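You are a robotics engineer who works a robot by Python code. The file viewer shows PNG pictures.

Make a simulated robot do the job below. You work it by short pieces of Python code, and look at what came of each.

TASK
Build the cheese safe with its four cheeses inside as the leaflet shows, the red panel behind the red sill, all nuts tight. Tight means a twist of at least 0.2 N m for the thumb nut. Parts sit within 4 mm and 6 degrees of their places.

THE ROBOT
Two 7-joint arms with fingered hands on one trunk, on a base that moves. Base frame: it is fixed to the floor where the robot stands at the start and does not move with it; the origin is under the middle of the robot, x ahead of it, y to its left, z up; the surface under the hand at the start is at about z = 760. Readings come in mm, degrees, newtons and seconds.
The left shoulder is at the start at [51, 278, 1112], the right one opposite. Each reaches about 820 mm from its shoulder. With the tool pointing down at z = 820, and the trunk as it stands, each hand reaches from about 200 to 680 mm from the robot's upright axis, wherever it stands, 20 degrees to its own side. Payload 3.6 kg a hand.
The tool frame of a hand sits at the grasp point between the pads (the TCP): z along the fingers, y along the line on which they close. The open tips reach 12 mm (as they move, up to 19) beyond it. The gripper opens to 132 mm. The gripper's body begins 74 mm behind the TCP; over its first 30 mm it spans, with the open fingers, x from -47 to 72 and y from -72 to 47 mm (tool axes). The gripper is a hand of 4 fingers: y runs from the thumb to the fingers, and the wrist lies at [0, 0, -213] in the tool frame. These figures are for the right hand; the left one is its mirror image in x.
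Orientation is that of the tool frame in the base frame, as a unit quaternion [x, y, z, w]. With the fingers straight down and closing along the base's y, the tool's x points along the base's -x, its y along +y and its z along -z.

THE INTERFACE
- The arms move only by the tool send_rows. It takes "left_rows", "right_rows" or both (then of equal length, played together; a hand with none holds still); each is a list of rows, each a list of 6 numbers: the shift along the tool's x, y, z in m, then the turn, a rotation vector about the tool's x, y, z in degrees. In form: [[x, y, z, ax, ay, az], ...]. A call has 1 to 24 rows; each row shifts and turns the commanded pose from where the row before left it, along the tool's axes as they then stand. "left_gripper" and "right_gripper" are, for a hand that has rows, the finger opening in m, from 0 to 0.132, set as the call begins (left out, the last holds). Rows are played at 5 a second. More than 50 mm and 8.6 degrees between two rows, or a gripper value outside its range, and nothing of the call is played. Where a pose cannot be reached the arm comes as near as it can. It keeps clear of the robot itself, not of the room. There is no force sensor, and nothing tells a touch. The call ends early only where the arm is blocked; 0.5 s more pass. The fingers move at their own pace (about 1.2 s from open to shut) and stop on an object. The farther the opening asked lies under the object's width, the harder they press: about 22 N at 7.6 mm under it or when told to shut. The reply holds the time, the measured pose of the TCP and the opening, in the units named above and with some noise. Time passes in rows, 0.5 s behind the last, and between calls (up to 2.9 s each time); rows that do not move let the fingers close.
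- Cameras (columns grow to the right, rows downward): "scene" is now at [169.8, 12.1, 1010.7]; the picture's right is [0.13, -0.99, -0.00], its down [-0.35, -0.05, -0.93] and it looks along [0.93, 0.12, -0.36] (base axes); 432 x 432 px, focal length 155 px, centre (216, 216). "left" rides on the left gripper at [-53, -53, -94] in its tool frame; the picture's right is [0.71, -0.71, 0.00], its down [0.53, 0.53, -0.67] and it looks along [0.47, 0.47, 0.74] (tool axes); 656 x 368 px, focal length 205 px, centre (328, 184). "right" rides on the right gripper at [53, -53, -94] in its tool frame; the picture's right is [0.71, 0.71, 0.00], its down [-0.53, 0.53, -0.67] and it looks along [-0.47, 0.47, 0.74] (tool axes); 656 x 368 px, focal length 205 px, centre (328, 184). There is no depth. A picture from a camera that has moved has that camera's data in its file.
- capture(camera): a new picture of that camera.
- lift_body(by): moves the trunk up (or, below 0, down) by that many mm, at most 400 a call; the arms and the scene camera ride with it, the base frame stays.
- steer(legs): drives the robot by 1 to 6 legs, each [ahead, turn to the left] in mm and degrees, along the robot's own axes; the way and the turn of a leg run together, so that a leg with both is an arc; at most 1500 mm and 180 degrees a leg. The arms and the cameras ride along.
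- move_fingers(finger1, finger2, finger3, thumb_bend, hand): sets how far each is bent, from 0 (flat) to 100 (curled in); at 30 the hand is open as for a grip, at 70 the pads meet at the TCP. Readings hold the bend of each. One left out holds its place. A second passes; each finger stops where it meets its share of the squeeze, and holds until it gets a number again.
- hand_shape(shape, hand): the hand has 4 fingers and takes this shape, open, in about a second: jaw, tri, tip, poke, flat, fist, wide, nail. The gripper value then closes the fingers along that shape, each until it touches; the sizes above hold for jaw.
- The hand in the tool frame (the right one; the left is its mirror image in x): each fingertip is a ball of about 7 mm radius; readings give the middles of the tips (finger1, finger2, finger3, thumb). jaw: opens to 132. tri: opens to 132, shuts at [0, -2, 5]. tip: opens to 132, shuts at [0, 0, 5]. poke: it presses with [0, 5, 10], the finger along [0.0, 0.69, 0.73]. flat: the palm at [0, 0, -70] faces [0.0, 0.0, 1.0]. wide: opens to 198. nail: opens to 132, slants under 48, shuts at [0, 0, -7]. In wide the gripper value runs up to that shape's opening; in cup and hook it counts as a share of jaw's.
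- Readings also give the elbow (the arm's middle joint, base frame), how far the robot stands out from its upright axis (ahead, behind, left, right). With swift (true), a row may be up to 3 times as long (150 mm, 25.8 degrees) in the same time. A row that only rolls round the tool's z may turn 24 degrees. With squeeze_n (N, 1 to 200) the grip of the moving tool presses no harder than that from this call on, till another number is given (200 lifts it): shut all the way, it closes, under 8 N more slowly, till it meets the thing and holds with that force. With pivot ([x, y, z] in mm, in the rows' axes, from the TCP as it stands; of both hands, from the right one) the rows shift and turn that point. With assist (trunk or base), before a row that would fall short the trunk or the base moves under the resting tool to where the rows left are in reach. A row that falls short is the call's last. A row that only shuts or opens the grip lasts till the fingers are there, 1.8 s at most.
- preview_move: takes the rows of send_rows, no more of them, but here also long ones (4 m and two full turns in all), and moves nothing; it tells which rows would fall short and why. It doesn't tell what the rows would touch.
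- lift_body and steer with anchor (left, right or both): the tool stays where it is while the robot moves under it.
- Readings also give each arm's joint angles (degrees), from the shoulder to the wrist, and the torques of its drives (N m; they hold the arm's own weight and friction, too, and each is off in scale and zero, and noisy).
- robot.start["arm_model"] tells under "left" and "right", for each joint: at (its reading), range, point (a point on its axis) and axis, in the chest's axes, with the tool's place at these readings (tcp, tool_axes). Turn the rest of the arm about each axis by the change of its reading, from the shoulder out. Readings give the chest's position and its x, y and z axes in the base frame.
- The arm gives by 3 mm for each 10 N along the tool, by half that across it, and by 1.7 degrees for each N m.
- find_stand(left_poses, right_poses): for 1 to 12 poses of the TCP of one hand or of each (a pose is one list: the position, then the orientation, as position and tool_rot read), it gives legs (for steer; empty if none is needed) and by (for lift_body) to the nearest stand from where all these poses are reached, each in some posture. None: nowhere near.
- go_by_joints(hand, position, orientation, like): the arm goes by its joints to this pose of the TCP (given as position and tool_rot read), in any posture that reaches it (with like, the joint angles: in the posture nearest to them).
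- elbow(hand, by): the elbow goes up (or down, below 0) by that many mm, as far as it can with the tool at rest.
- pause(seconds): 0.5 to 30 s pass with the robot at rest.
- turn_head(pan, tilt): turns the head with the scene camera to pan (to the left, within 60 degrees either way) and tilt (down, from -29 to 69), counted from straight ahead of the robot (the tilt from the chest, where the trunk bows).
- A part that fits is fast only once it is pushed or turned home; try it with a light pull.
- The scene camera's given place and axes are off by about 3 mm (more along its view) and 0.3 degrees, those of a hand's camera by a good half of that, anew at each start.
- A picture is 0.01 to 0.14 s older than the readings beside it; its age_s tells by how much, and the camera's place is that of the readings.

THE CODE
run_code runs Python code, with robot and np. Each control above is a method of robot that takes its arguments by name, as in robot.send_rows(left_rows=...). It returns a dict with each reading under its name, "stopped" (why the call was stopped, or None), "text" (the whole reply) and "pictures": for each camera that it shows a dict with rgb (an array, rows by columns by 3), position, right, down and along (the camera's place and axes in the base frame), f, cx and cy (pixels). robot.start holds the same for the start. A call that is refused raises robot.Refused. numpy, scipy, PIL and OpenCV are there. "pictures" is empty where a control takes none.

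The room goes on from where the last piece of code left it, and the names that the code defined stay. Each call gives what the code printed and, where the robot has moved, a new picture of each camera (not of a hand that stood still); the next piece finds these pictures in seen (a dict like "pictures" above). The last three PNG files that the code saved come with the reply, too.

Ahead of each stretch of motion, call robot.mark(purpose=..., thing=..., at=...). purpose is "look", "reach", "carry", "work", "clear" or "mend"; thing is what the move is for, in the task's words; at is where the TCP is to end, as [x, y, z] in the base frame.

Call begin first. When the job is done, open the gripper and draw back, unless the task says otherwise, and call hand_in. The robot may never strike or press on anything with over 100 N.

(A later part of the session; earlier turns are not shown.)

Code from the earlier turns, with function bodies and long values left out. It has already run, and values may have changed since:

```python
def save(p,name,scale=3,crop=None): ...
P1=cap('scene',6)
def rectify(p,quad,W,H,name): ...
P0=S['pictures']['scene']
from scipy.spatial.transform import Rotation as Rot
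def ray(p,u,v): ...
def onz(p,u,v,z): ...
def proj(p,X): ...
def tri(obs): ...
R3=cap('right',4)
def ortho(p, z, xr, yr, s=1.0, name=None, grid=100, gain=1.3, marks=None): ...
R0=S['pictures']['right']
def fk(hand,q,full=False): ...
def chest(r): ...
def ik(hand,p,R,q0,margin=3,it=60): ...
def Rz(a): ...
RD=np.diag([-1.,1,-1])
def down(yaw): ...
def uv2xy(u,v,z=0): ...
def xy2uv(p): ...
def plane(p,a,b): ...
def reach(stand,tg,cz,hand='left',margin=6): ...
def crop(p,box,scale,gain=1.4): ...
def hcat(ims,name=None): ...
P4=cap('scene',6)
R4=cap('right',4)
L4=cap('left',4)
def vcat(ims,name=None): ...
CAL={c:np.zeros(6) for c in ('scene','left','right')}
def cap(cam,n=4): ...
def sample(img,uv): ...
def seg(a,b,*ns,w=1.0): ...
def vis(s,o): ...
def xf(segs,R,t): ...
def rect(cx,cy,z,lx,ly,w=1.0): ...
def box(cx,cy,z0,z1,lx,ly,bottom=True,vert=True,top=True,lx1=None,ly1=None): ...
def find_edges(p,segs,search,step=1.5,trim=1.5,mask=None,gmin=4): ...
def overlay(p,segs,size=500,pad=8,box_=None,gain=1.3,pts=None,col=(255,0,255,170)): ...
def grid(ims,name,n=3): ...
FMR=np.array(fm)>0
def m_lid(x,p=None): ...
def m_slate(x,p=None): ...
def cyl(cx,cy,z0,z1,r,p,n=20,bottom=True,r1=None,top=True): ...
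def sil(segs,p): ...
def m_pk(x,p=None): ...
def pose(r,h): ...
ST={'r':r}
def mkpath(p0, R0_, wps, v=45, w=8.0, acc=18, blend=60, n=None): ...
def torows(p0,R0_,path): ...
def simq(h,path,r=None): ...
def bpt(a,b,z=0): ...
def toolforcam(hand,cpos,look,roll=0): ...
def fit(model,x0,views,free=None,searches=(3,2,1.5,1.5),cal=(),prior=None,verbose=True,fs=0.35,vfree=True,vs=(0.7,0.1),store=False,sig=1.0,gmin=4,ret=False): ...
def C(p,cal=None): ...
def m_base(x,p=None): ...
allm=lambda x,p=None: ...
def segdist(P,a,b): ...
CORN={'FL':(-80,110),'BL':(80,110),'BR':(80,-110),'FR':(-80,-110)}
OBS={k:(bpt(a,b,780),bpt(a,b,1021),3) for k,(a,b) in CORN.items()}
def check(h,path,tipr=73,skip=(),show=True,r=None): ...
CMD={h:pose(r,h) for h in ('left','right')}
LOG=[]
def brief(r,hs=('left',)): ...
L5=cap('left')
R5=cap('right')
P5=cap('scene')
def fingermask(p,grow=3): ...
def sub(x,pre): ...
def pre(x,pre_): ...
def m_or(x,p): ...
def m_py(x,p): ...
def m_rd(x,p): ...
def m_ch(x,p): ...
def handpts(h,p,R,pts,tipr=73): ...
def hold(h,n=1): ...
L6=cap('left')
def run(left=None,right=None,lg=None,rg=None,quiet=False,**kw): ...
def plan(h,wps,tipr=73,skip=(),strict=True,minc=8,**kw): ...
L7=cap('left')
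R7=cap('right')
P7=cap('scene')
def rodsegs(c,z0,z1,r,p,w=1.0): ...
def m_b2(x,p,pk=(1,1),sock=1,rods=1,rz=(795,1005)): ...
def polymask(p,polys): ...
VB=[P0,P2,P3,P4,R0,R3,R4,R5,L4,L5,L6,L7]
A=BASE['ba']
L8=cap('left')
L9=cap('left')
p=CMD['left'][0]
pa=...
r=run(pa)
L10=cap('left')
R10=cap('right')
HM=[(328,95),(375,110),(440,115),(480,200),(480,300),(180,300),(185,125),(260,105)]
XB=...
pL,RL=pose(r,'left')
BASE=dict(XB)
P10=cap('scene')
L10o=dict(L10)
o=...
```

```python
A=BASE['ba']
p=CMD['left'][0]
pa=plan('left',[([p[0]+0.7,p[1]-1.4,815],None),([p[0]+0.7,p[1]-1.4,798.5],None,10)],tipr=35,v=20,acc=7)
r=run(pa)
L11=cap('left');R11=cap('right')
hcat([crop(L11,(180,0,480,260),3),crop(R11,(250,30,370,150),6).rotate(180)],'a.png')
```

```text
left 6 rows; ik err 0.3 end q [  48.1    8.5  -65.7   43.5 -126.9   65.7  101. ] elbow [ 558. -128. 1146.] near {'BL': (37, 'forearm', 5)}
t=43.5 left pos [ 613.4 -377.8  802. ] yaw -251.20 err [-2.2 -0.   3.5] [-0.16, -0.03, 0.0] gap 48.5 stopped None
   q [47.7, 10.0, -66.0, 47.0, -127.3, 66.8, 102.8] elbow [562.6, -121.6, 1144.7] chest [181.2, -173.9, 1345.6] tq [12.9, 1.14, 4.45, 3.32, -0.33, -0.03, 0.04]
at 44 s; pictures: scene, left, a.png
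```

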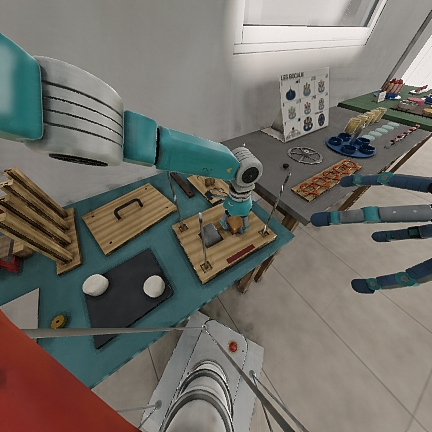

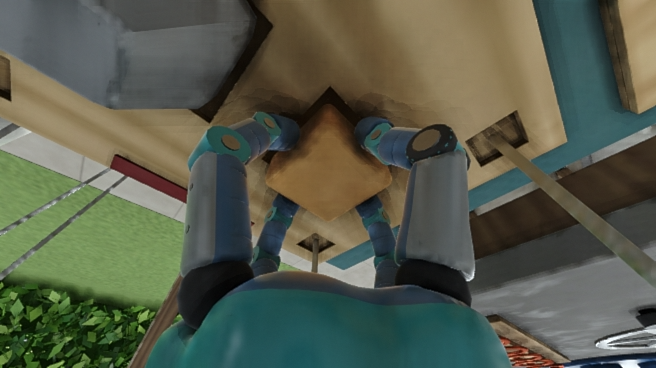

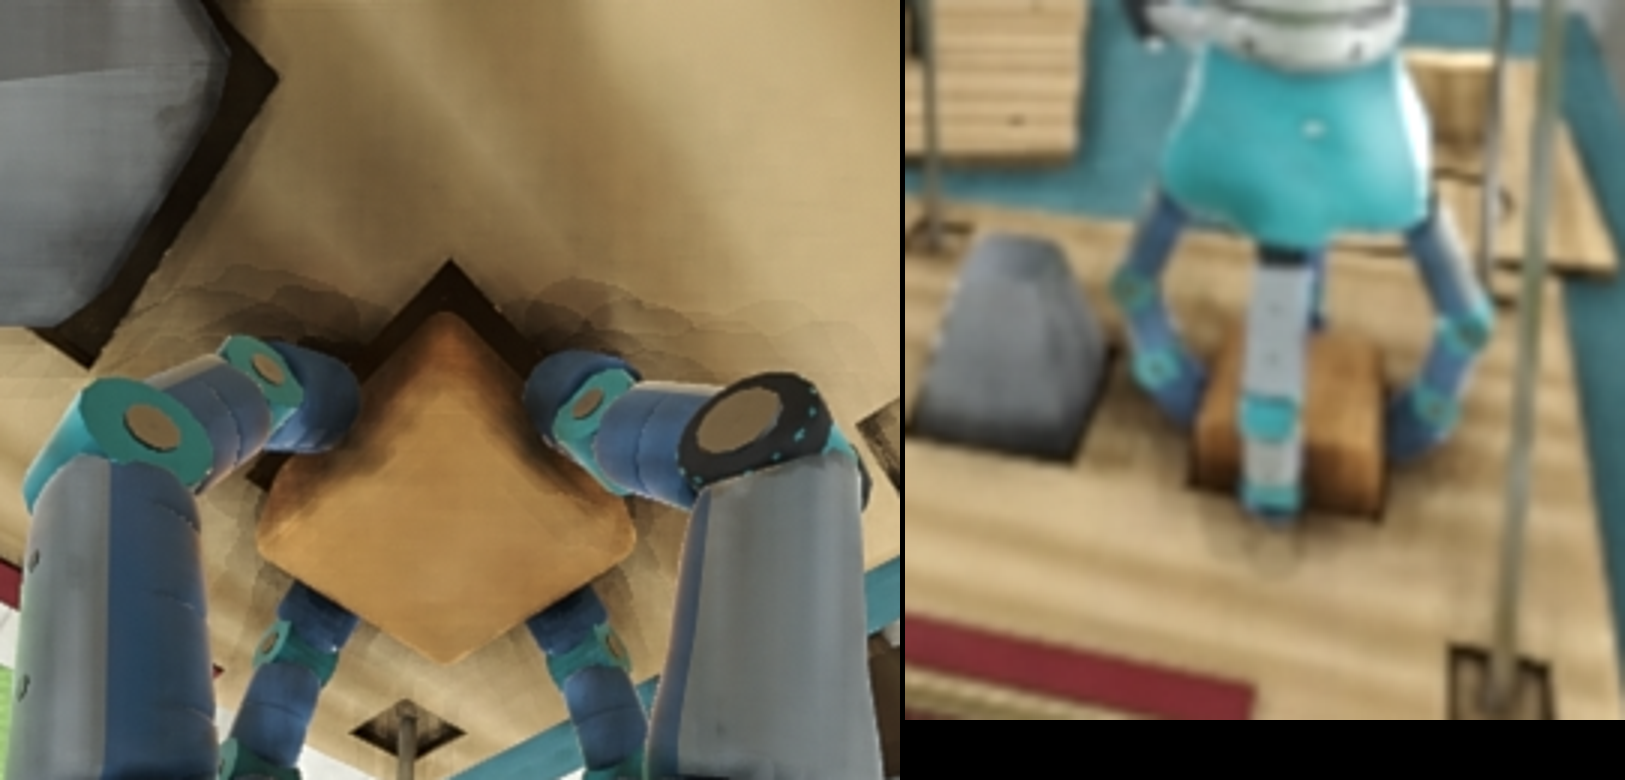

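```python
def postsegs(s,z0,z1,gw,gd,top=True,bottom=False,grooves=True,wg=0.6):
    # grooves on local -x and -y faces
    h=s/2;out=box(0,0,z0,z1,s,s,bottom=bottom,top=top)
    if grooves:
        for sg in (-1,1):
            out.append(seg((-h,sg*gw/2,z0),(-h,sg*gw/2,z1),(-1,0,0),w=wg));out.append(seg((sg*gw/2,-h,z0),(sg*gw/2,-h,z1),(0,-1,0),w=wg))
    return out
def m_posts(x,p,idx=range(4)):
    out=[]
    for i in idx:out+=xf(postsegs(x['s'],775,x['z'],x['gw'],0),Rz(x['a']),np.array([x['x'],x['y'],0])+Rz(x['a'])@np.array([x['d']*i,0,0]))
    return out
def m_prack(x,p):
    return xf(box(x['d']*1.5,0,761,x['rz'],x['rl'],x['rw'],bottom=True),Rz(x['a']),np.array([x['x'],x['y'],0]))
PS=dict(x=614,y=155,a=22.5,d=64,s=26,z=977,gw=9,rz=773,rl=262,rw=56)
VP=[P0,P1,P4,R0,R3,R4,L4,L5,L6]
PS=fit(lambda x,p:m_posts(x,p)+m_prack(x,p),PS,VP,searches=(4,3,2,1.5))
grid([overlay(p,m_posts(PS,p)+m_prack(PS,p),size=520) for p in (P1,P4,R3,R4,L4,L5)],'a.png',3)
hcat([ortho(C(L4),PS['z'],(580,830),(110,270),4,grid=50),crop(L5,(0,60,180,300),4)],'b.png')
```

```text
x=615.80(0.44), y=160.44(0.49), a=22.23(0.08), d=65.41(0.17), s=26.59(0.09), z=968.42(0.53), gw=8.91(0.24), rz=761.60(0.21), rl=267.30(1.07), rw=61.27(0.29)
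  res [(703, 0.58), (808, 0.48), (1163, 0.48), (857, 0.4), (749, 0.45), (436, 0.65), (695, 0.59), (768, 0.18), (237, 0.26)]
at 44 s; pictures: a.png, b.png
```

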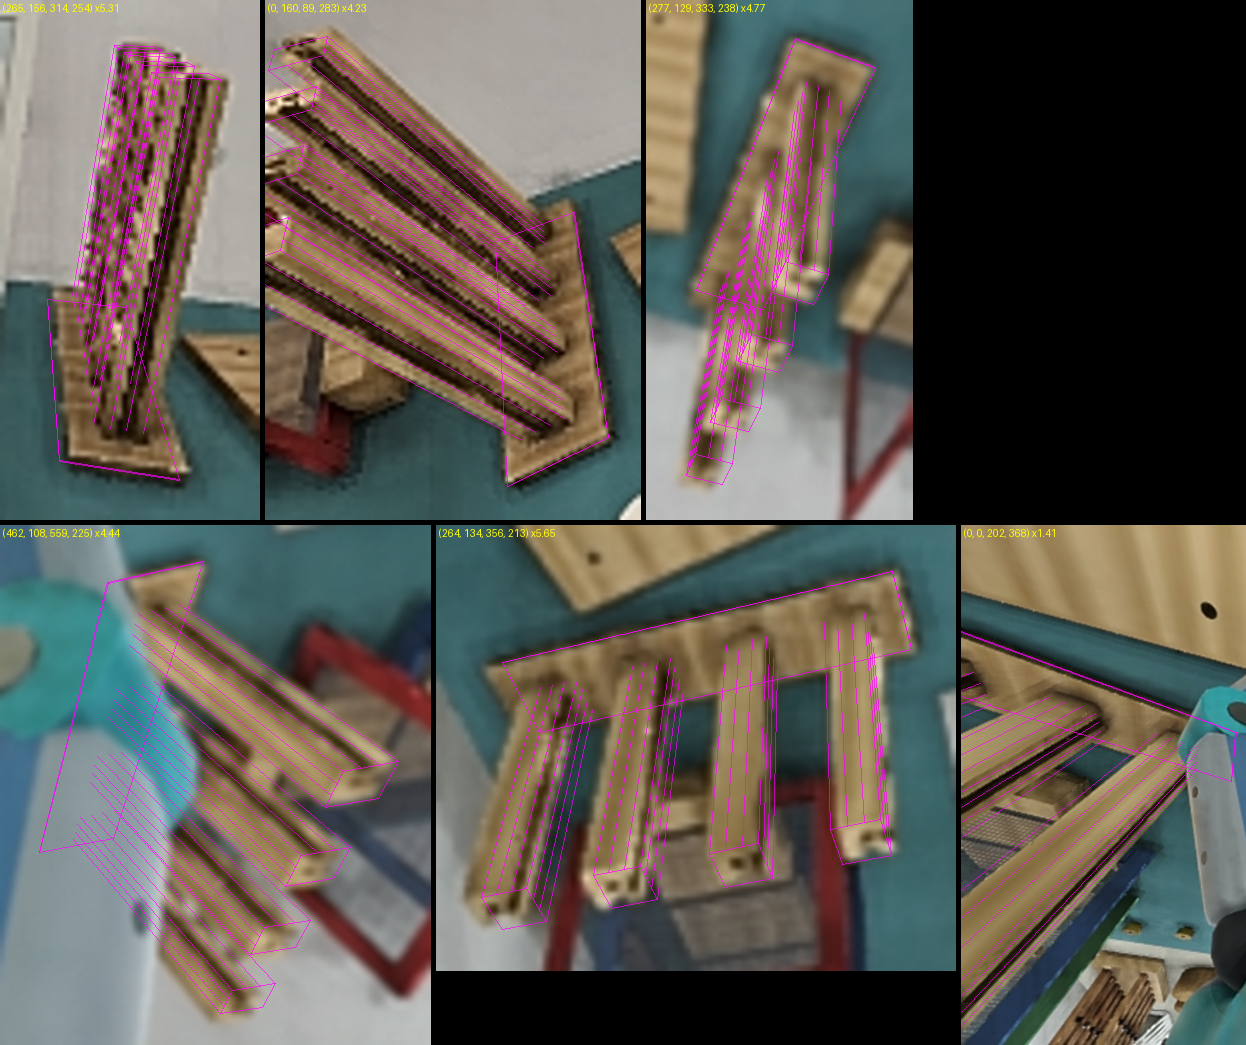

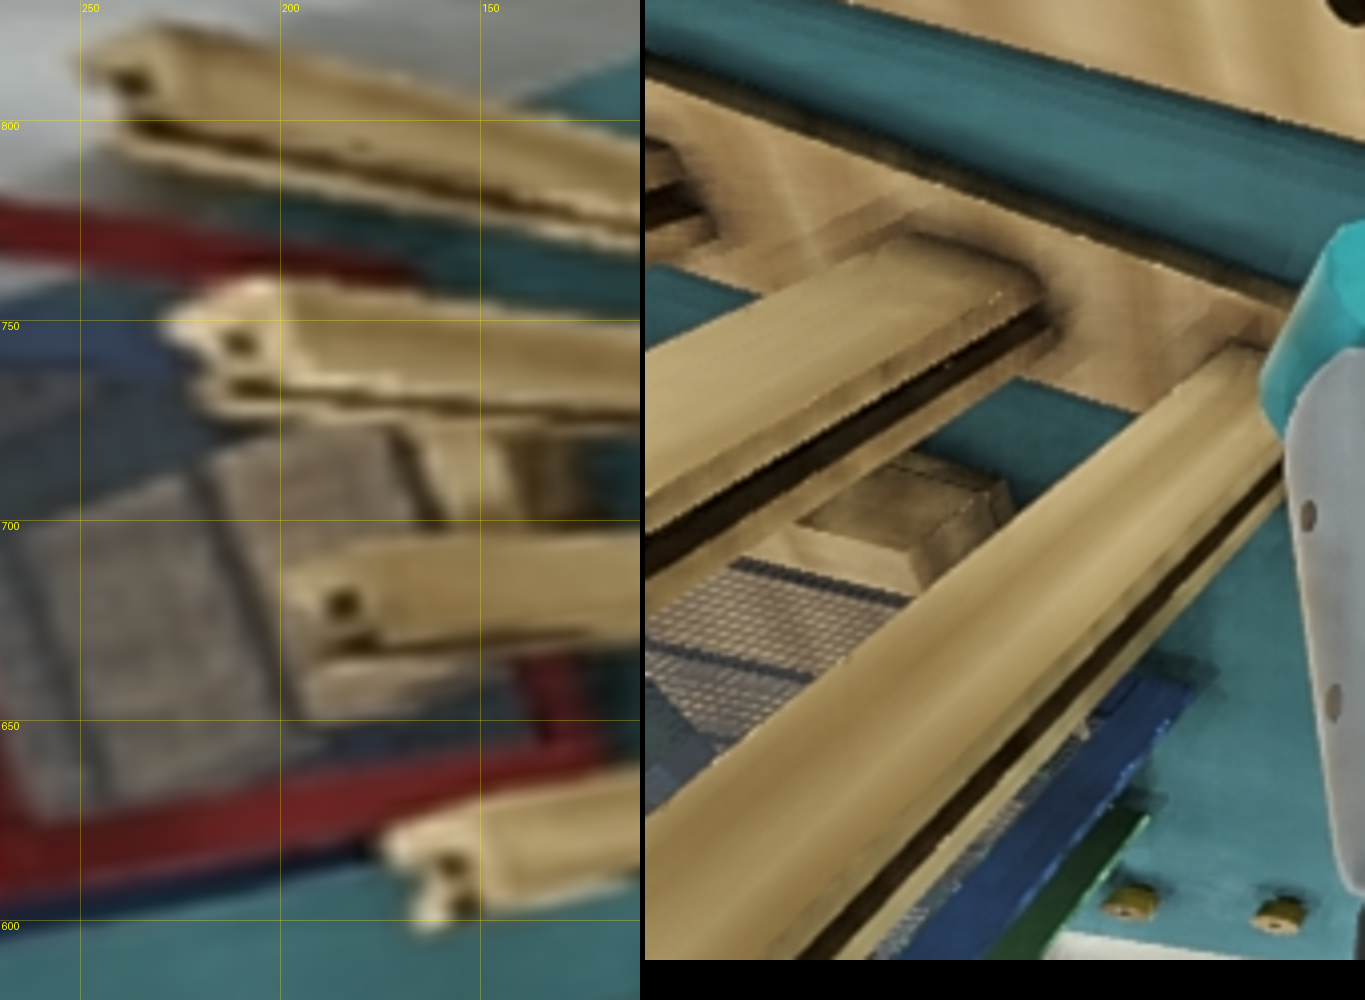

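```python
bL=[(340.5,189.4),(317.6,193.5),(295.2,197.9),(273.7,201.4)];bR=[(542.6,165.4),(531.8,184.4),(522.8,199.7),(515.2,213.6)]
PT=[]
for a,b in zip(bL,bR):
    X,e=tri([(C(L4),*a),(C(R4),*b)]);PT.append(X);print(X,e)
PT=np.array(PT);d=PT[3]-PT[0];print(np.degrees(np.arctan2(d[1],d[0])),np.linalg.norm(d)/3)
q0=np.array(ST['r']['left_joint angles']);cp,cR=chest(ST['r'])
def qat(p,yaw,q=None,h='left'):
    cp,cR=chest(ST['r']);q,e=ik(h,cR.T@(np.array(p)-cp),cR.T@down(yaw),ST['r'][h+'_joint angles'] if q is None else q,margin=0.5,it=200);_,_,pts,_=fk(h,q,True);return q,round(e,1),cp+cR@pts[3]
qs=[40,70,-50,100,-100,95,0]
for i in range(4):
    for z in (955,1020,1250):print(i,z,qat([PT[i][0],PT[i][1],z],22,qs))
for k,(a,b) in CORN.items():
    for z in (1230,970):print(k,z,qat(bpt(a,b,z),A,[70,30,-50,90,-100,100,30]))
```

```text
[612.9 156.6 968.3] [array([-0. , -0.1]), array([0.2, 0. ])]
[677.9 185.4 964.5] [array([-0. , -0.1]), array([0.2, 0. ])]
[745.9 222.9 954.2] [array([-0.1, -0.3]), array([0.5, 0.1])]
[815.5 256.7 947. ] [array([-0. , -0.1]), array([0.1, 0. ])]
26.305407702568374 75.66836924028445
0 955 (array([ -11.1,  110.4,  -53.5,  125.7, -118.1,   26.9,   10.9]), np.float64(0.2), array([ 565. ,  267.3, 1431. ]))
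0 1020 (array([  -7.5,  125.3,  -56.7,  132.7, -103.5,   20.4,    2. ]), np.float64(0.2), array([ 553.9,  235.3, 1505.1]))
0 1250 (array([111.5, 146.5, -97.2, 134.4, -75.7, 105.5, -21.1]), np.float64(14.2), array([ 417.3,  330. , 1385.6]))
1 955 (array([ -7.9, 108.4, -52.2, 111.3, -90.6,  28.2, -18.9]), np.float64(0.0), array([ 567.1,  268.8, 1421.9]))
1 1020 (array([ -3. , 121.4, -56.9, 117.7, -74.6,  26.1, -29.6]), np.float64(0.0), array([ 555.7,  246.3, 1488.1]))
1 1250 (array([ 47.4, 146.1, -69.7, 119.2, -55.5,  69.1, -45.6]), np.float64(0.0), array([ 414.5,  267.8, 1550.2]))
2 955 (array([ -4.9, 102.8, -49.4,  92.7, -72.2,  36.8, -43.2]), np.float64(0.0), array([ 571. ,  273. , 1393.1]))
2 1020 (array([ -0.9, 114.6, -54.3,  98.9, -60.2,  36.6, -49.2]), np.float64(0.1), array([ 564. ,  258. , 1455.4]))
2 1250 (array([ 28.6, 139. , -61.9, 100. , -46.3,  66.8, -59.1]), np.float64(0.3), array([ 472.9,  244.3, 1557.6]))
3 955 (array([  2.3,  92.2, -45.1,  69.1, -69.1,  51.5, -58.6]), np.float64(0.1), array([ 582.2,  267.7, 1339.1]))
3 1020 (array([  2.3, 103.1, -47. ,  75.9, -60.8,  52.3, -59.5]), np.float64(0.1), array([ 577.5,  266.5, 1397.6]))
3 1250 (array([ 22.4, 125.5, -52.6,  76.7, -49.7,  76.5, -64.8]), np.float64(0.0), array([ 530.2,  250.3, 1511.9]))
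FL 1230 (array([ 72.3,  37.7, -43.4, 130.3, -81.7, 114.5,  71.7]), np.float64(0.0), array([ 678.5,  -72.5, 1319.6]))
FL 970 (array([  44.9,   36.1,  -69.7,  121.5, -126.1,   94.9,   54.3]), np.float64(0.0), array([ 636.8,   -4.2, 1175.7]))
BL 1230 (array([ 62.2,  60.7, -36.4, 119.7, -85.1, 112.4,  36.3]), np.float64(0.1), array([ 692.1,   60.7, 1330.9]))
BL 970 (array([  40.2,   53.9,  -57.7,  111.6, -118. ,   85.9,   27.3]), np.float64(0.0), array([ 656.5,   85.8, 1217.2]))
BR 1230 (array([  84.6,   29.2,  -52. ,   61.1, -101.4,  106.6,   12.9]), np.float64(0.3), array([ 653.9, -135.9, 1366. ]))
BR 970 (array([  64.8,   18.6,  -61. ,   48.7, -113.9,   81.4,    5.9]), np.float64(0.0), array([ 621.5, -139.6, 1237.9]))
FR 1230 (array([ 86.7,  17.1, -52.6,  72.4, -99.5, 108.1,  36.3]), np.float64(0.0), array([ 614.7, -189.8, 1357.9]))
FR 970 (array([  64.6,    8.9,  -66.1,   62. , -117.5,   84.8,   28.8]), np.float64(0.1), array([ 583.3, -175. , 1222.2]))
at 44 s; pictures: none, as the robot has not moved
```

```python
PT=np.array([[613.5,156.5,970],[678.5,182.5,970],[743.5,208.5,970],[808.5,234.5,970]])
for i in range(4):OBS['post%d'%i]=(np.r_[PT[i][:2],760],np.r_[PT[i][:2],960],18)
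p=CMD['left'][0]
pa=plan('left',[([p[0],p[1],1045],None,None,70),(bpt(10,190,1050),None,None,100),([630,40,1025],None,None,60),([PT[0][0],PT[0][1],1012],down(112))],tipr=40,strict=False)
```

```text
left 20 rows; ik err 0.2 end q [ -13.6  124.4  -51.4  131.7 -106.3   19.6   95.2] elbow [ 560.7  233.3 1499.1] near {'BL': (28, 'tip', 9), 'post0': (26, 'tip', 17), 'post1': (30, 'tip', 19)}
at 44 s; pictures: scene
```

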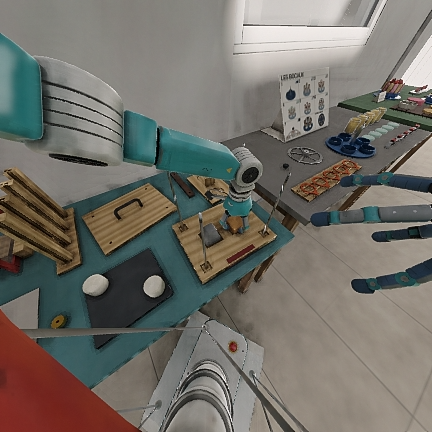

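```python
robot.mark(purpose="clear", thing="orange square cheese", at=[p[0],p[1],1045])
r=run(hold('left'),lg=68,quiet=True)
robot.mark(purpose="reach", thing="first post", at=[PT[0][0],PT[0][1],955])
r=run(pa)
L12=cap('left');P12=cap('scene');R12=cap('right');save(L12,'a.png',2.4)
hcat([crop(P12,(150,170,300,310),5),crop(R12,(240,0,440,210),3.5).rotate(180)],'b.png')
```

```text
t=49.9 left pos [ 613.9  156.4 1014.4] yaw -248.24 err [ 0.4 -0.1  2.4] [-0.13, 0.22, -0.24] gap 67.5 stopped None
   q [-5.3, 124.3, -58.5, 132.2, -103.0, 21.3, 90.7] elbow [552.9, 240.0, 1499.8] chest [181.4, -173.5, 1345.6] tq [2.55, 9.87, 3.41, 0.48, -0.2, 0.15, -0.01]
at 50 s; pictures: scene, left, a.png, b.png
```

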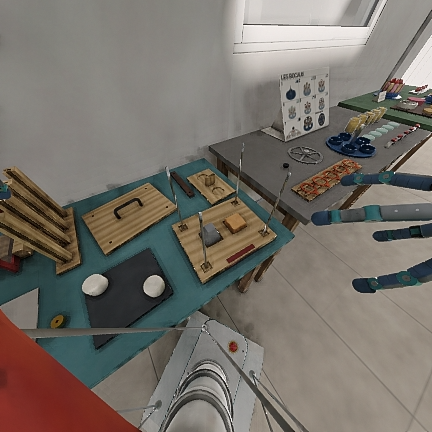

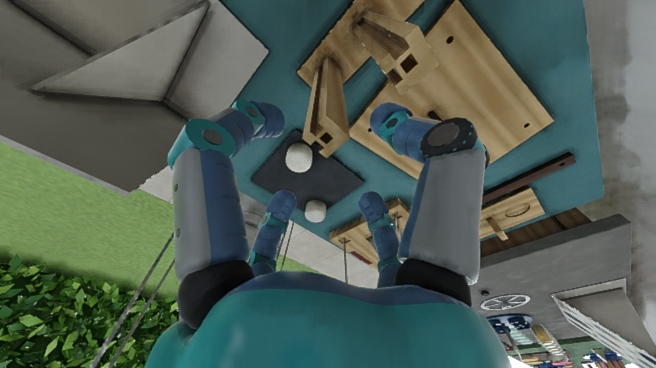

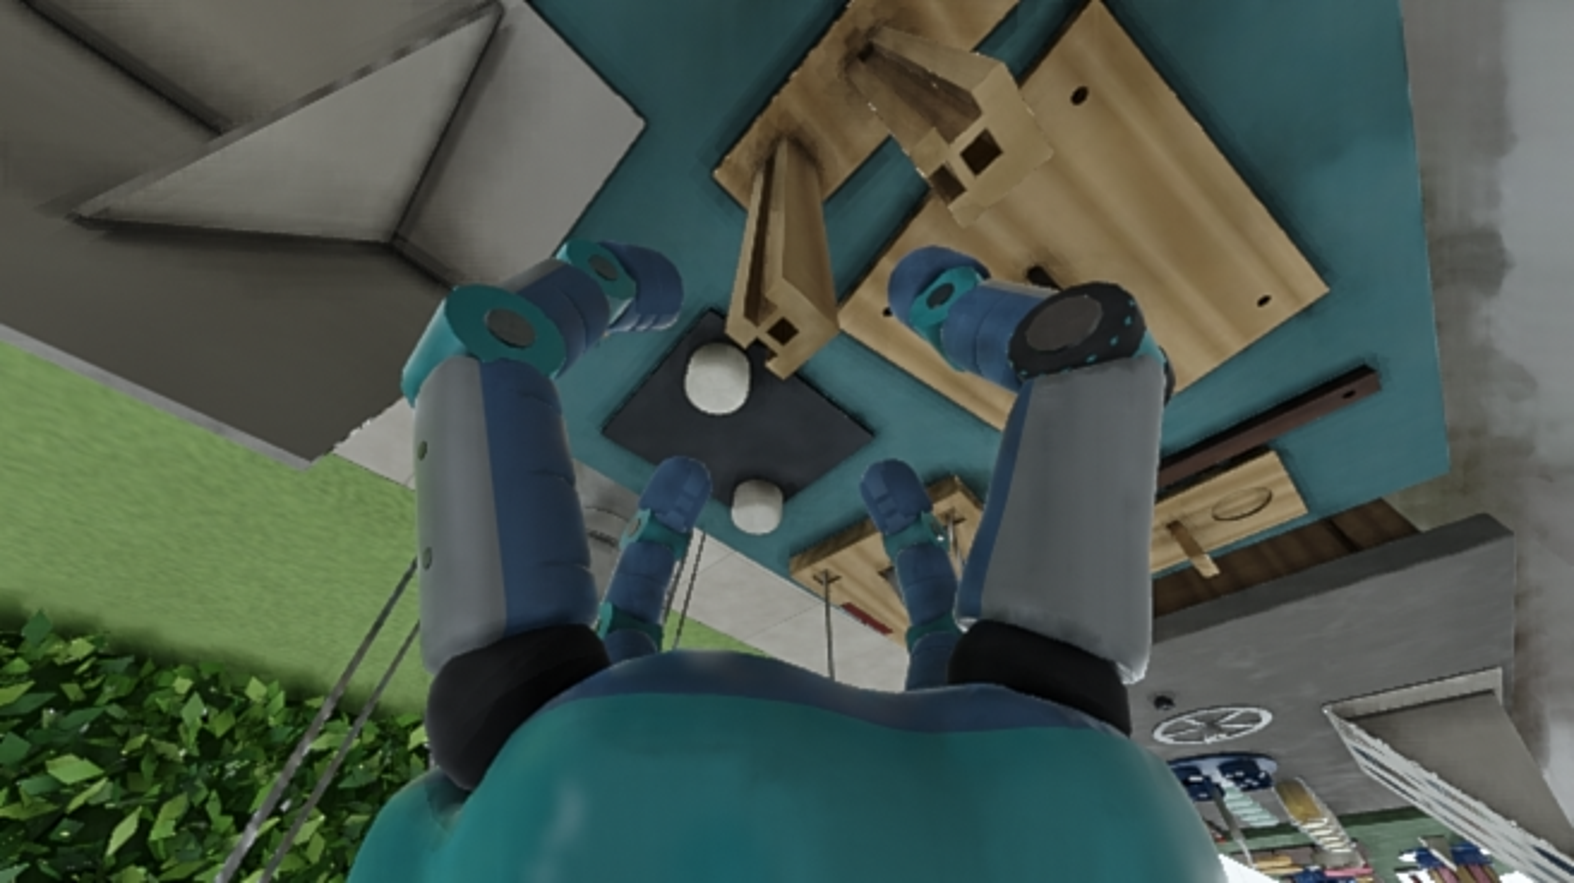

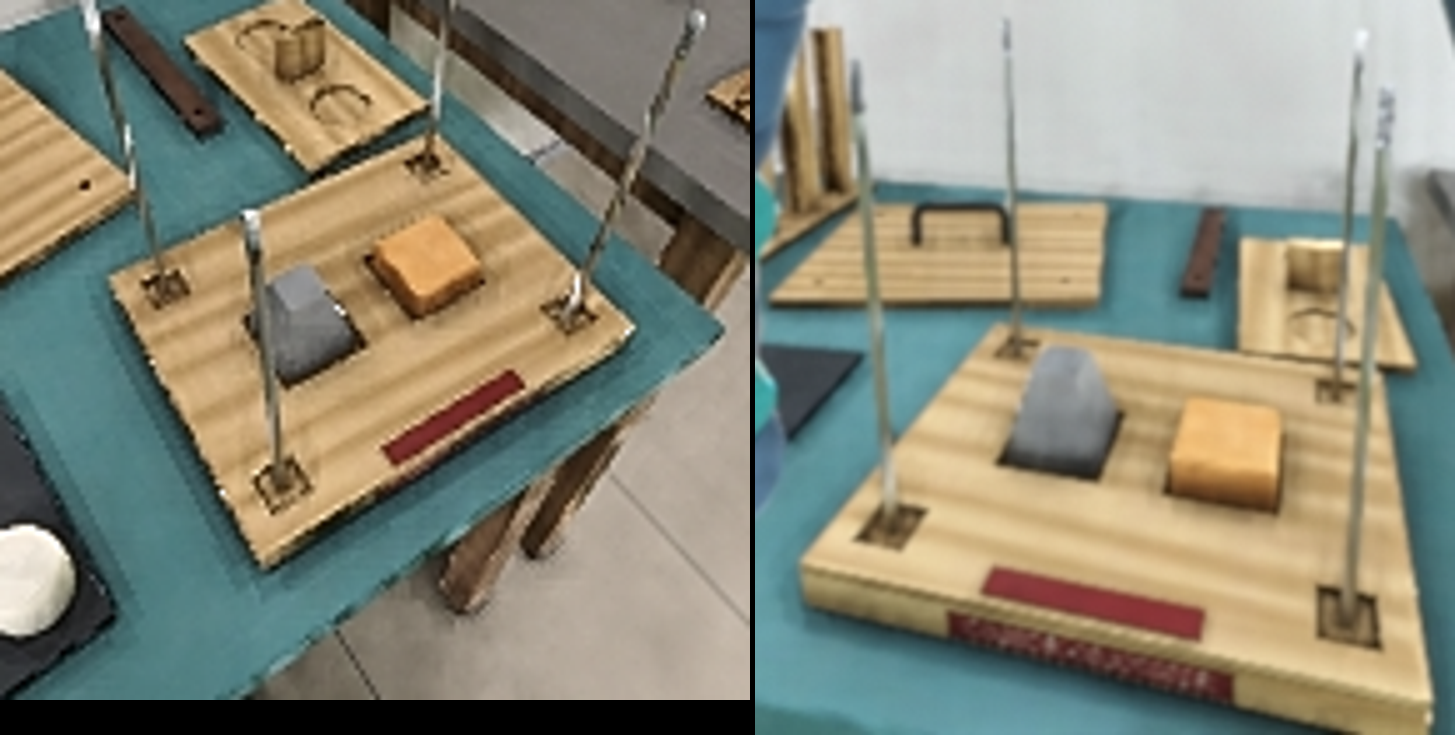

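```python
def postsegs(s,z0,z1,gw,gd,bw,top=1,bottom=1,wg=0.7,ver=1):
    # grooves on local -x and +y faces
    h=s/2;g=gw/2
    poly=[(-h,-h),(h,-h),(h,h),(g,h),(g,h-gd),(-g,h-gd),(-g,h),(-h,h),(-h,g),(-h+gd,g),(-h+gd,-g),(-h,-g)]
    n=len(poly);N=[(poly[(i+1)%n][1]-poly[i][1],poly[i][0]-poly[(i+1)%n][0],0) for i in range(n)];out=[]
    inner={3,4,5,8,9,10}
    for i in range(n):
        j=(i+1)%n
        out.append(seg((*poly[i],z1),(*poly[j],z1),*(((0,0,1),) if i in inner else (N[i],(0,0,1))),w=top))
        if i not in inner:out.append(seg((*poly[i],z0),(*poly[j],z0),N[i],(0,0,-1),w=bottom))
        if i not in inner and j not in inner:out.append(seg((*poly[j],z0),(*poly[j],z1),N[i],N[j],w=ver))
        elif (i in inner)!=(j in inner):out.append(seg((*poly[j],z0),(*poly[j],z1),N[j] if i in inner else N[i],w=wg*ver))
    out+=[(a,b,[np.array([0,0,1.])],top) for a,b,_,_ in rect(0,0,z1,bw,bw)]
    return out
def m_p2(x,p,ids=(0,1)):
    out=[]
    for i in ids:out+=xf(postsegs(x['s'],x['z0'],x['z'],x['gw'],x['gd'],x['bw']),Rz(x['a%d'%i]),np.array([x['x%d'%i],x['y%d'%i],0]))
    return out
L12['mask']=fingermask(L12)
fit(lambda x,p:m_lid(x)+m_base(x),XB,[L12],free=[],searches=(4,2,1.5),store=True,verbose=2,vs=(1.2,0.12))
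hcat([ortho(C(L12),971,(590,710),(130,210),8,grid=10),crop(L12,(290,0,450,170),5.6)],'a.png')
```

```text
res [(362, 0.13)]
   view 0 left [-0.93, -0.9, -1.44, 0.23, -0.08, -0.02]
at 50 s; pictures: a.png
```

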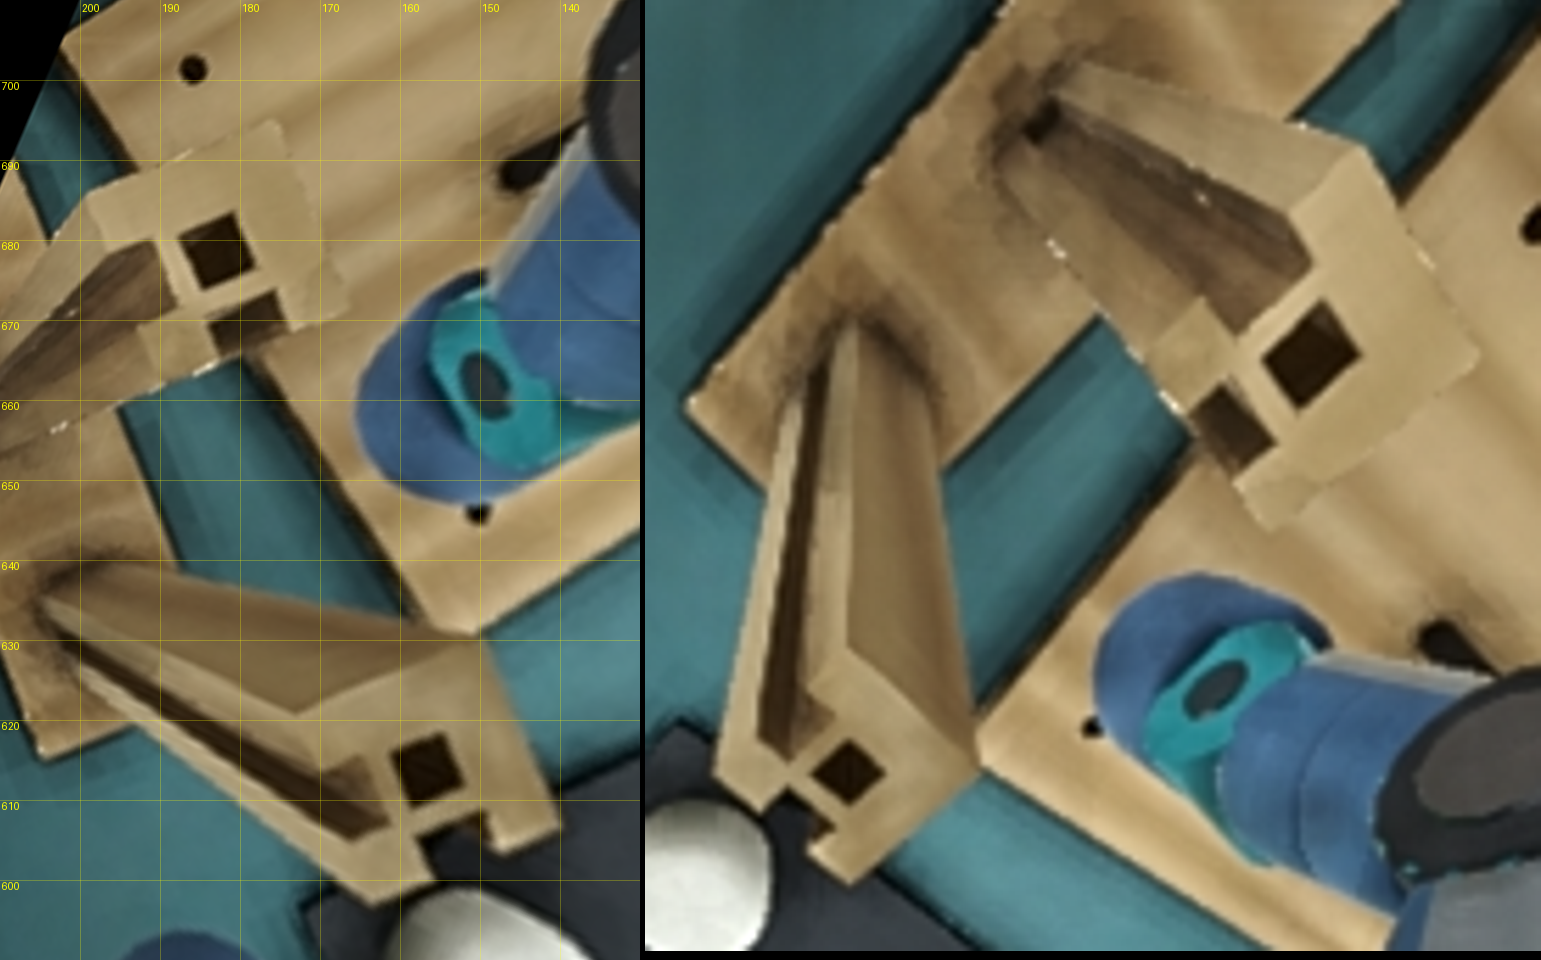

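```python
PP=dict(s=26,z0=772,z=971,gw=9.3,gd=6,bw=7.4,x0=613.7,y0=156.6,a0=22.5,x1=678.7,y1=183,a1=22)
L6.pop('_dX',None)
PP=fit(lambda x,p:m_p2(x,p,(0,1) if p in (L12,) or p is L4 or p is L5 or p is P4 else (0,)) if False else m_p2(x,p,(0,1) if any(p is q for q in (L12,L4,L5,P4)) else (0,)),PP,[L12,L4,L5,L6,P4,P1,P0,R4,R3],searches=(3,2,1.5),prior={'z0':2})
hcat([overlay(L12,m_p2(PP,L12),size=900,box_=(290,0,450,170)),overlay(P4,m_p2(PP,P4),size=600)],'a.png')
```

```text
s=25.85(0.08), z0=771.63(0.75), z=970.57(0.55), gw=9.31(0.15), gd=5.92(0.14), bw=7.57(0.19), x0=613.55(0.39), y0=155.17(0.45), a0=22.05(0.24), x1=678.34(0.45), y1=181.38(0.48), a1=21.95(0.33)
  res [(718, 0.22), (275, 0.49), (567, 0.15), (145, 0.23), (516, 0.13), (328, 0.24), (258, 0.22), (164, 0.27), (130, 0.29)]
at 50 s; pictures: a.png
```

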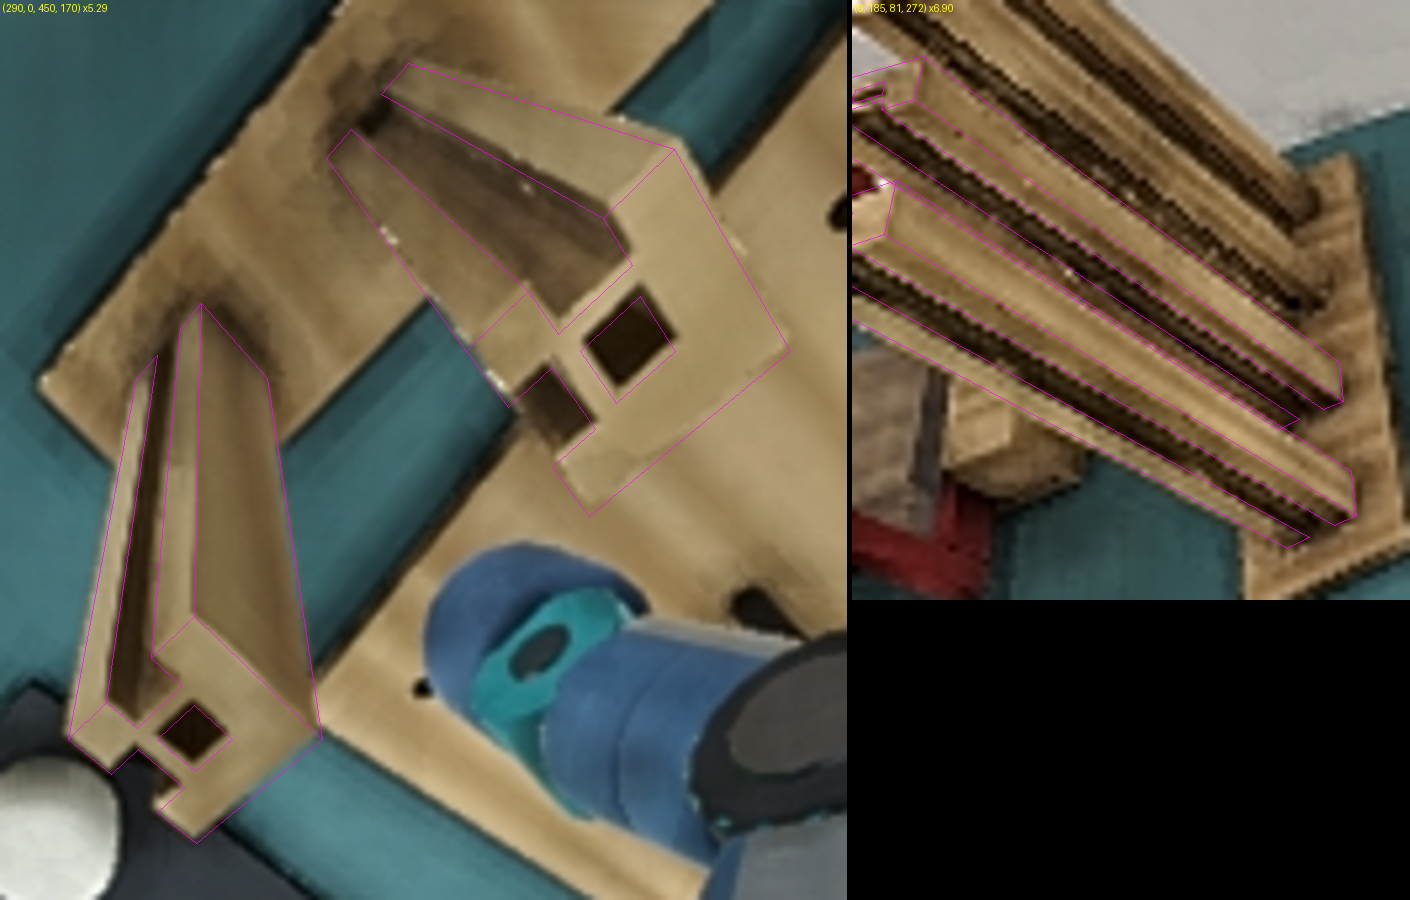

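```python
def mount(h):
    s=-1 if h=='left' else 1
    al=np.array([-s*0.4726,0.4726,0.7438]);al/=np.linalg.norm(al);rt=np.array([1,s,0])/np.sqrt(2);dn=np.cross(al,rt)
    return np.array([s*53.,-53,-94]),np.array([rt,dn,al]).T
print(np.round(mount('left')[1].T,3).tolist(),np.round(mount('right')[1].T,3).tolist())
def tcpcam(p):
    pc=C(p);c=CAL[p['cam']];Rc=np.array([pc['right'],pc['down'],pc['along']]).T@Rot.from_rotvec(np.radians(c[3:])).as_matrix().T
    o=pc['position']-Rc@c[:3];t,M=mount(p['cam']);R=Rc@M.T
    return o-R@t,R
def rv(R): return np.degrees(Rot.from_matrix(R).as_rotvec())
LL=[l for l in LOG if l[0]=='left']
print([l[1] for l in LL])
L9['mask']=fingermask(L9);L8['mask']=L7['mask'];L11['mask']=L10['mask']
for p in (L8,L9,L11):fit(lambda x,p:m_b2(x,p)+m_lid(x),XB,[p],free=[],searches=(8,6,4,2,1.5),store=True,verbose=2,vs=(1.2,0.12))
for p,t in ((L5,20.8),(L6,23.7),(L7,27.2),(L8,28.6),(L10,41.8),(L11,43.5),(L12,49.9)):
    l=[l for l in LL if l[1]==t][0];pp,R=tcpcam(p);print(t,pp-l[2][0],np.round(rv(R@l[2][1].T),2).tolist(),' reading',l[3][0]-l[2][0])
E=np.array([np.r_[l[3][0]-l[2][0],rv(l[3][1]@l[2][1].T)] for l in LL]);print(np.round(E.mean(0),2).tolist(),np.round(E.std(0),2).tolist())
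```

```text
[[0.707, -0.707, 0.0], [0.526, 0.526, -0.668], [0.473, 0.473, 0.744]] [[0.707, 0.707, 0.0], [-0.526, 0.526, -0.668], [-0.473, 0.473, 0.744]]
[20.8, 22.2, 23.7, 27.2, 28.6, 30.0, 33.6, 35.1, 36.4, 41.8, 43.5, 44.8, 49.9]

  res [(565, 0.14)]
   view 0 left [0.34, -0.09, 0.52, -0.08, 0.01, -0.06]

  res [(60, 0.15)]
   view 0 left [-0.7, 0.04, 0.56, -0.01, -0.03, -0.0]

  res [(304, 0.19)]
   view 0 left [-1.02, -0.5, -0.17, -0.04, -0.05, -0.16]
20.8 [0.2 1.  3.3] [0.34, 0.22, -0.16]  reading [-1.  -0.3  3.9]
23.7 [-1.   0.9  1.5] [-0.04, 0.35, 0.04]  reading [-1.8  0.9  1.9]
27.2 [1.2 1.4 0.9] [-0.02, 0.29, -0.13]  reading [-0.4  0.7  1.7]
28.6 [1.9 2.  1.7] [-0.07, 0.12, 0.22]  reading [0.3 1.2 2.9]
41.8 [0.4 4.9 1.5] [-0.1, 0.16, 0.02]  reading [-0.8  2.6  2.3]
43.5 [-1.6  2.8  2.8] [-0.05, 0.18, -0.01]  reading [-2.2 -0.   3.5]
49.9 [2.2 2.1 3. ] [0.22, 0.21, -0.2]  reading [ 0.4 -0.1  2.4]
[-0.88, 1.22, 2.22, 0.01, 0.11, -0.11] [1.03, 0.92, 0.99, 0.13, 0.12, 0.17]
at 50 s; pictures: none, as the robot has not moved
```

```python
CMD['left']=(CMD['left'][0]+[-0.3,1.5,2.1],Rot.from_rotvec(np.radians([0.02,0.15,-0.1])).as_matrix()@CMD['left'][1])
p=CMD['left'][0];print(p)
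pa=plan('left',[([p[0]-1.6,p[1]-1.8,957],down(112.1))],tipr=32,v=25,acc=10,skip=('post0',),minc=-5)
r=run(pa,lg=48)
r=run(hold('left'),lg=0,squeeze_n=18)
print(r['left_fingertips'])
L13=cap('left');save(L13,'a.png',2.4)
```

```text
[ 613.2  158.  1014.1]
left 5 rows; ik err 0.2 end q [  -5.9  110.8  -58.9  126.5 -118.9   26.9  101.6] elbow [ 565.2  267.1 1433.2] near {'post1': (-3, 'finger', 4)}
t=51.3 left pos [609.8 155.4 955.2] yaw -247.73 err [-1.8 -0.8 -1.8] [-0.13, -0.19, 0.17] gap 46.3 stopped None
   q [-5.9, 111.3, -59.5, 127.1, -120.3, 26.2, 103.2] elbow [565.0, 263.4, 1432.5] chest [181.4, -173.4, 1345.6] tq [1.68, 10.78, 3.48, 1.2, -0.28, 0.09, 0.06]
t=52.6 left pos [609.8 155.2 955.7] yaw -247.73 err [-1.8 -1.  -1.3] [-0.19, -0.29, 0.17] gap 17.9 stopped None
   q [-5.9, 111.4, -59.5, 127.1, -120.3, 26.1, 103.2] elbow [565.0, 263.4, 1432.5] chest [181.4, -173.5, 1345.6] tq [1.93, 10.45, 3.43, 1.03, -0.29, 0.17, 0.07]
[[-19.4, -0.4, 5.0], [0.0, 18.6, 4.3], [15.7, -0.1, 6.5], [0.0, -15.3, 5.2]]
at 53 s; pictures: scene, left, a.png
```

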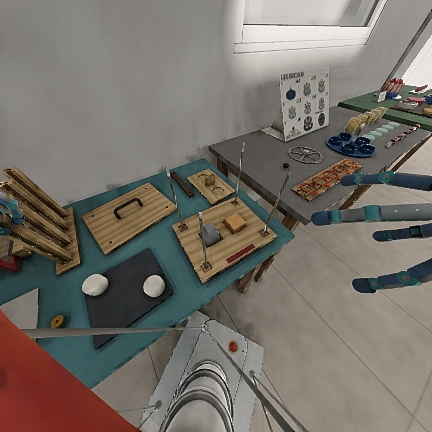

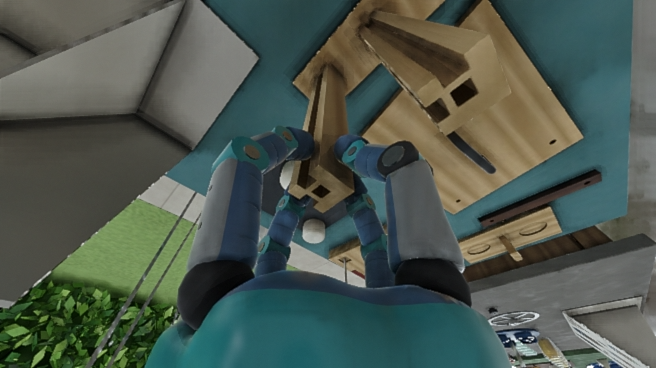

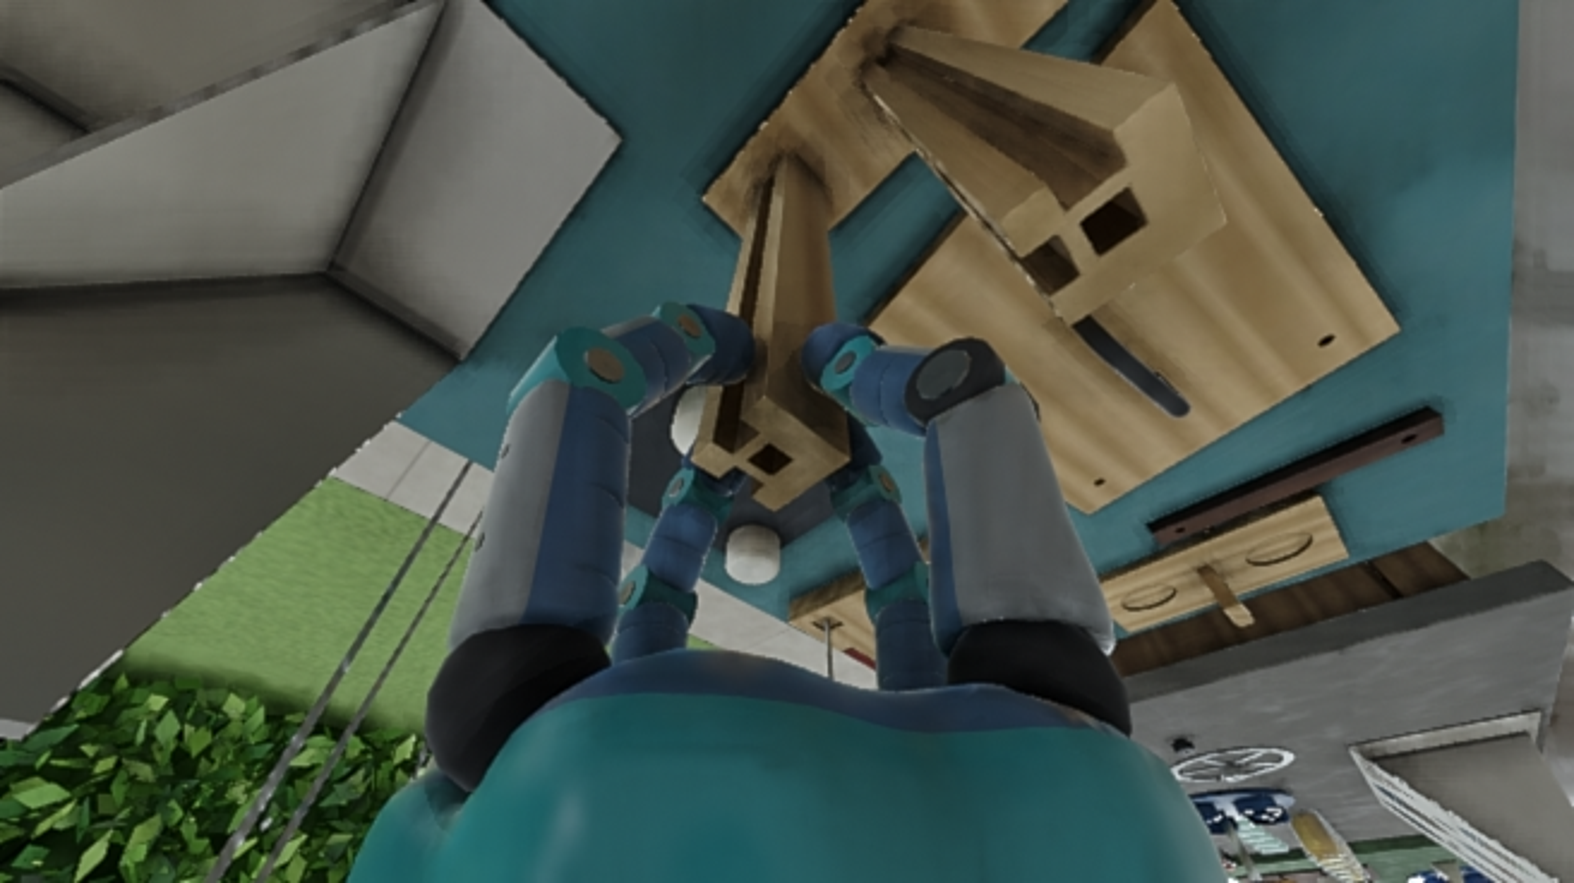

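```python
LOAD={'left':[]}
def check(h,path,tipr=73,skip=(),show=True,r=None):
    o=simq(h,path,r);best={}
    for k,((p,R),(q,e,pts)) in enumerate(zip(path,o)):
        P,rad,nm=handpts(h,p,R,pts,tipr)
        if LOAD.get(h):
            P=np.r_[P,[p+R@np.array(l[:3]) for l in LOAD[h]]];rad=np.r_[rad,[l[3] for l in LOAD[h]]];nm=nm+['load']*len(LOAD[h])
        for n_,(a,b,rr) in OBS.items():
            if n_ in skip:continue
            d=segdist(P,a,b)-rad-rr;i=d.argmin()
            if d[i]<best.get(n_,(40,))[0]:best[n_]=(round(float(d[i])),nm[i],k)
    if show:print(h,len(path),'rows; ik err',round(max(e for _,e,_ in o),1),'end q',o[-1][0],'elbow',o[-1][2][3],'near',best)
    return best
del OBS['post0'];LOAD['left']=[(0,0,z,16) for z in (0,30,60,90,120,150,170)]
OBS['lidhandle']=(np.array([750,35,805.]),np.array([800,-50,805.]),8)
p=CMD['left'][0];t=bpt(*CORN['FL'])
pa=plan('left',[([p[0],p[1],1035],None,20,25),([655,-10,1150],(down(50),-62),None,100),([570,-190,1240],(down(-30),-80),None,60),([t[0],t[1],1235],(down(A-90),-41))],tipr=20,strict=False)
```

```text
left 29 rows; ik err 0.2 end q [ 73.2  37.8 -43.2 130.  -80.8 114.5 -18.2] elbow [ 678.9  -73.3 1324.3] near {'post1': (7, 'finger', 0), 'FL': (25, 'load', 27)}
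at 53 s; pictures: scene
```

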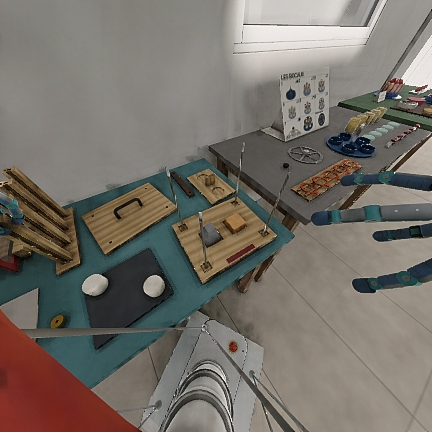

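```python
robot.mark(purpose="carry", thing="first post", at=[t[0],t[1],964])
pa=plan('left',[([p[0],p[1],1030],None,20)],tipr=20,minc=0,acc=8)
r=run(pa)
L14=cap('left');P14=cap('scene')
def intool(p):
    # the picture as a camera fixed in the tool frame
    q={k:v for k,v in p.items() if k not in ('d','cor')};t_,M=mount(p['cam']);q['position']=t_;q['right'],q['down'],q['along']=M.T;return q
def m_held(x,p,**kw):
    # post in the tool frame; x,y,z: middle of its top; tx,ty: lean; a: turn
    R=Rot.from_rotvec(np.radians([x['tx'],x['ty'],0])).as_matrix()@RD@Rz(x['a'])
    return xf(postsegs(26,-200,0,9.3,5.9,7.5,**kw),R,np.array([x['x'],x['y'],x['z']]))
L14['mask']=fingermask(L14)
HP=fit(m_held,dict(x=-1.5,y=1.5,z=-14,tx=0,ty=0,a=-90),[intool(L14)],searches=(4,3,2,1.5),vfree=False)
hcat([overlay(intool(L14),m_held(HP,None),size=900,box_=(260,40,400,230)),crop(P14,(0,150,140,300),5)],'a.png')
```

```text
left 7 rows; ik err 0.2 end q [  -5.   127.3  -58.7  134.  -100.8   20.3   89.7] elbow [ 548.8  232.6 1514.9] near {'post1': (4, 'finger', 0)}
t=54.5 left pos [ 611.8  156.7 1030.9] yaw -247.82 err [0.2 0.5 0.9] [-0.13, -0.19, 0.07] gap 19.2 stopped None
   q [-5.4, 128.4, -58.9, 134.3, -100.4, 19.0, 89.4] elbow [548.2, 227.3, 1521.3] chest [181.4, -173.4, 1345.6] tq [1.85, 9.6, 3.29, 0.2, -0.17, 0.08, 0.02]
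x=-0.16(0.43), y=3.43(0.60), z=-12.48(0.80), tx=-0.33(0.20), ty=-0.37(0.16), a=-88.54(0.40)
  res [(322, 0.23)]
at 55 s; pictures: scene, left, a.png
```

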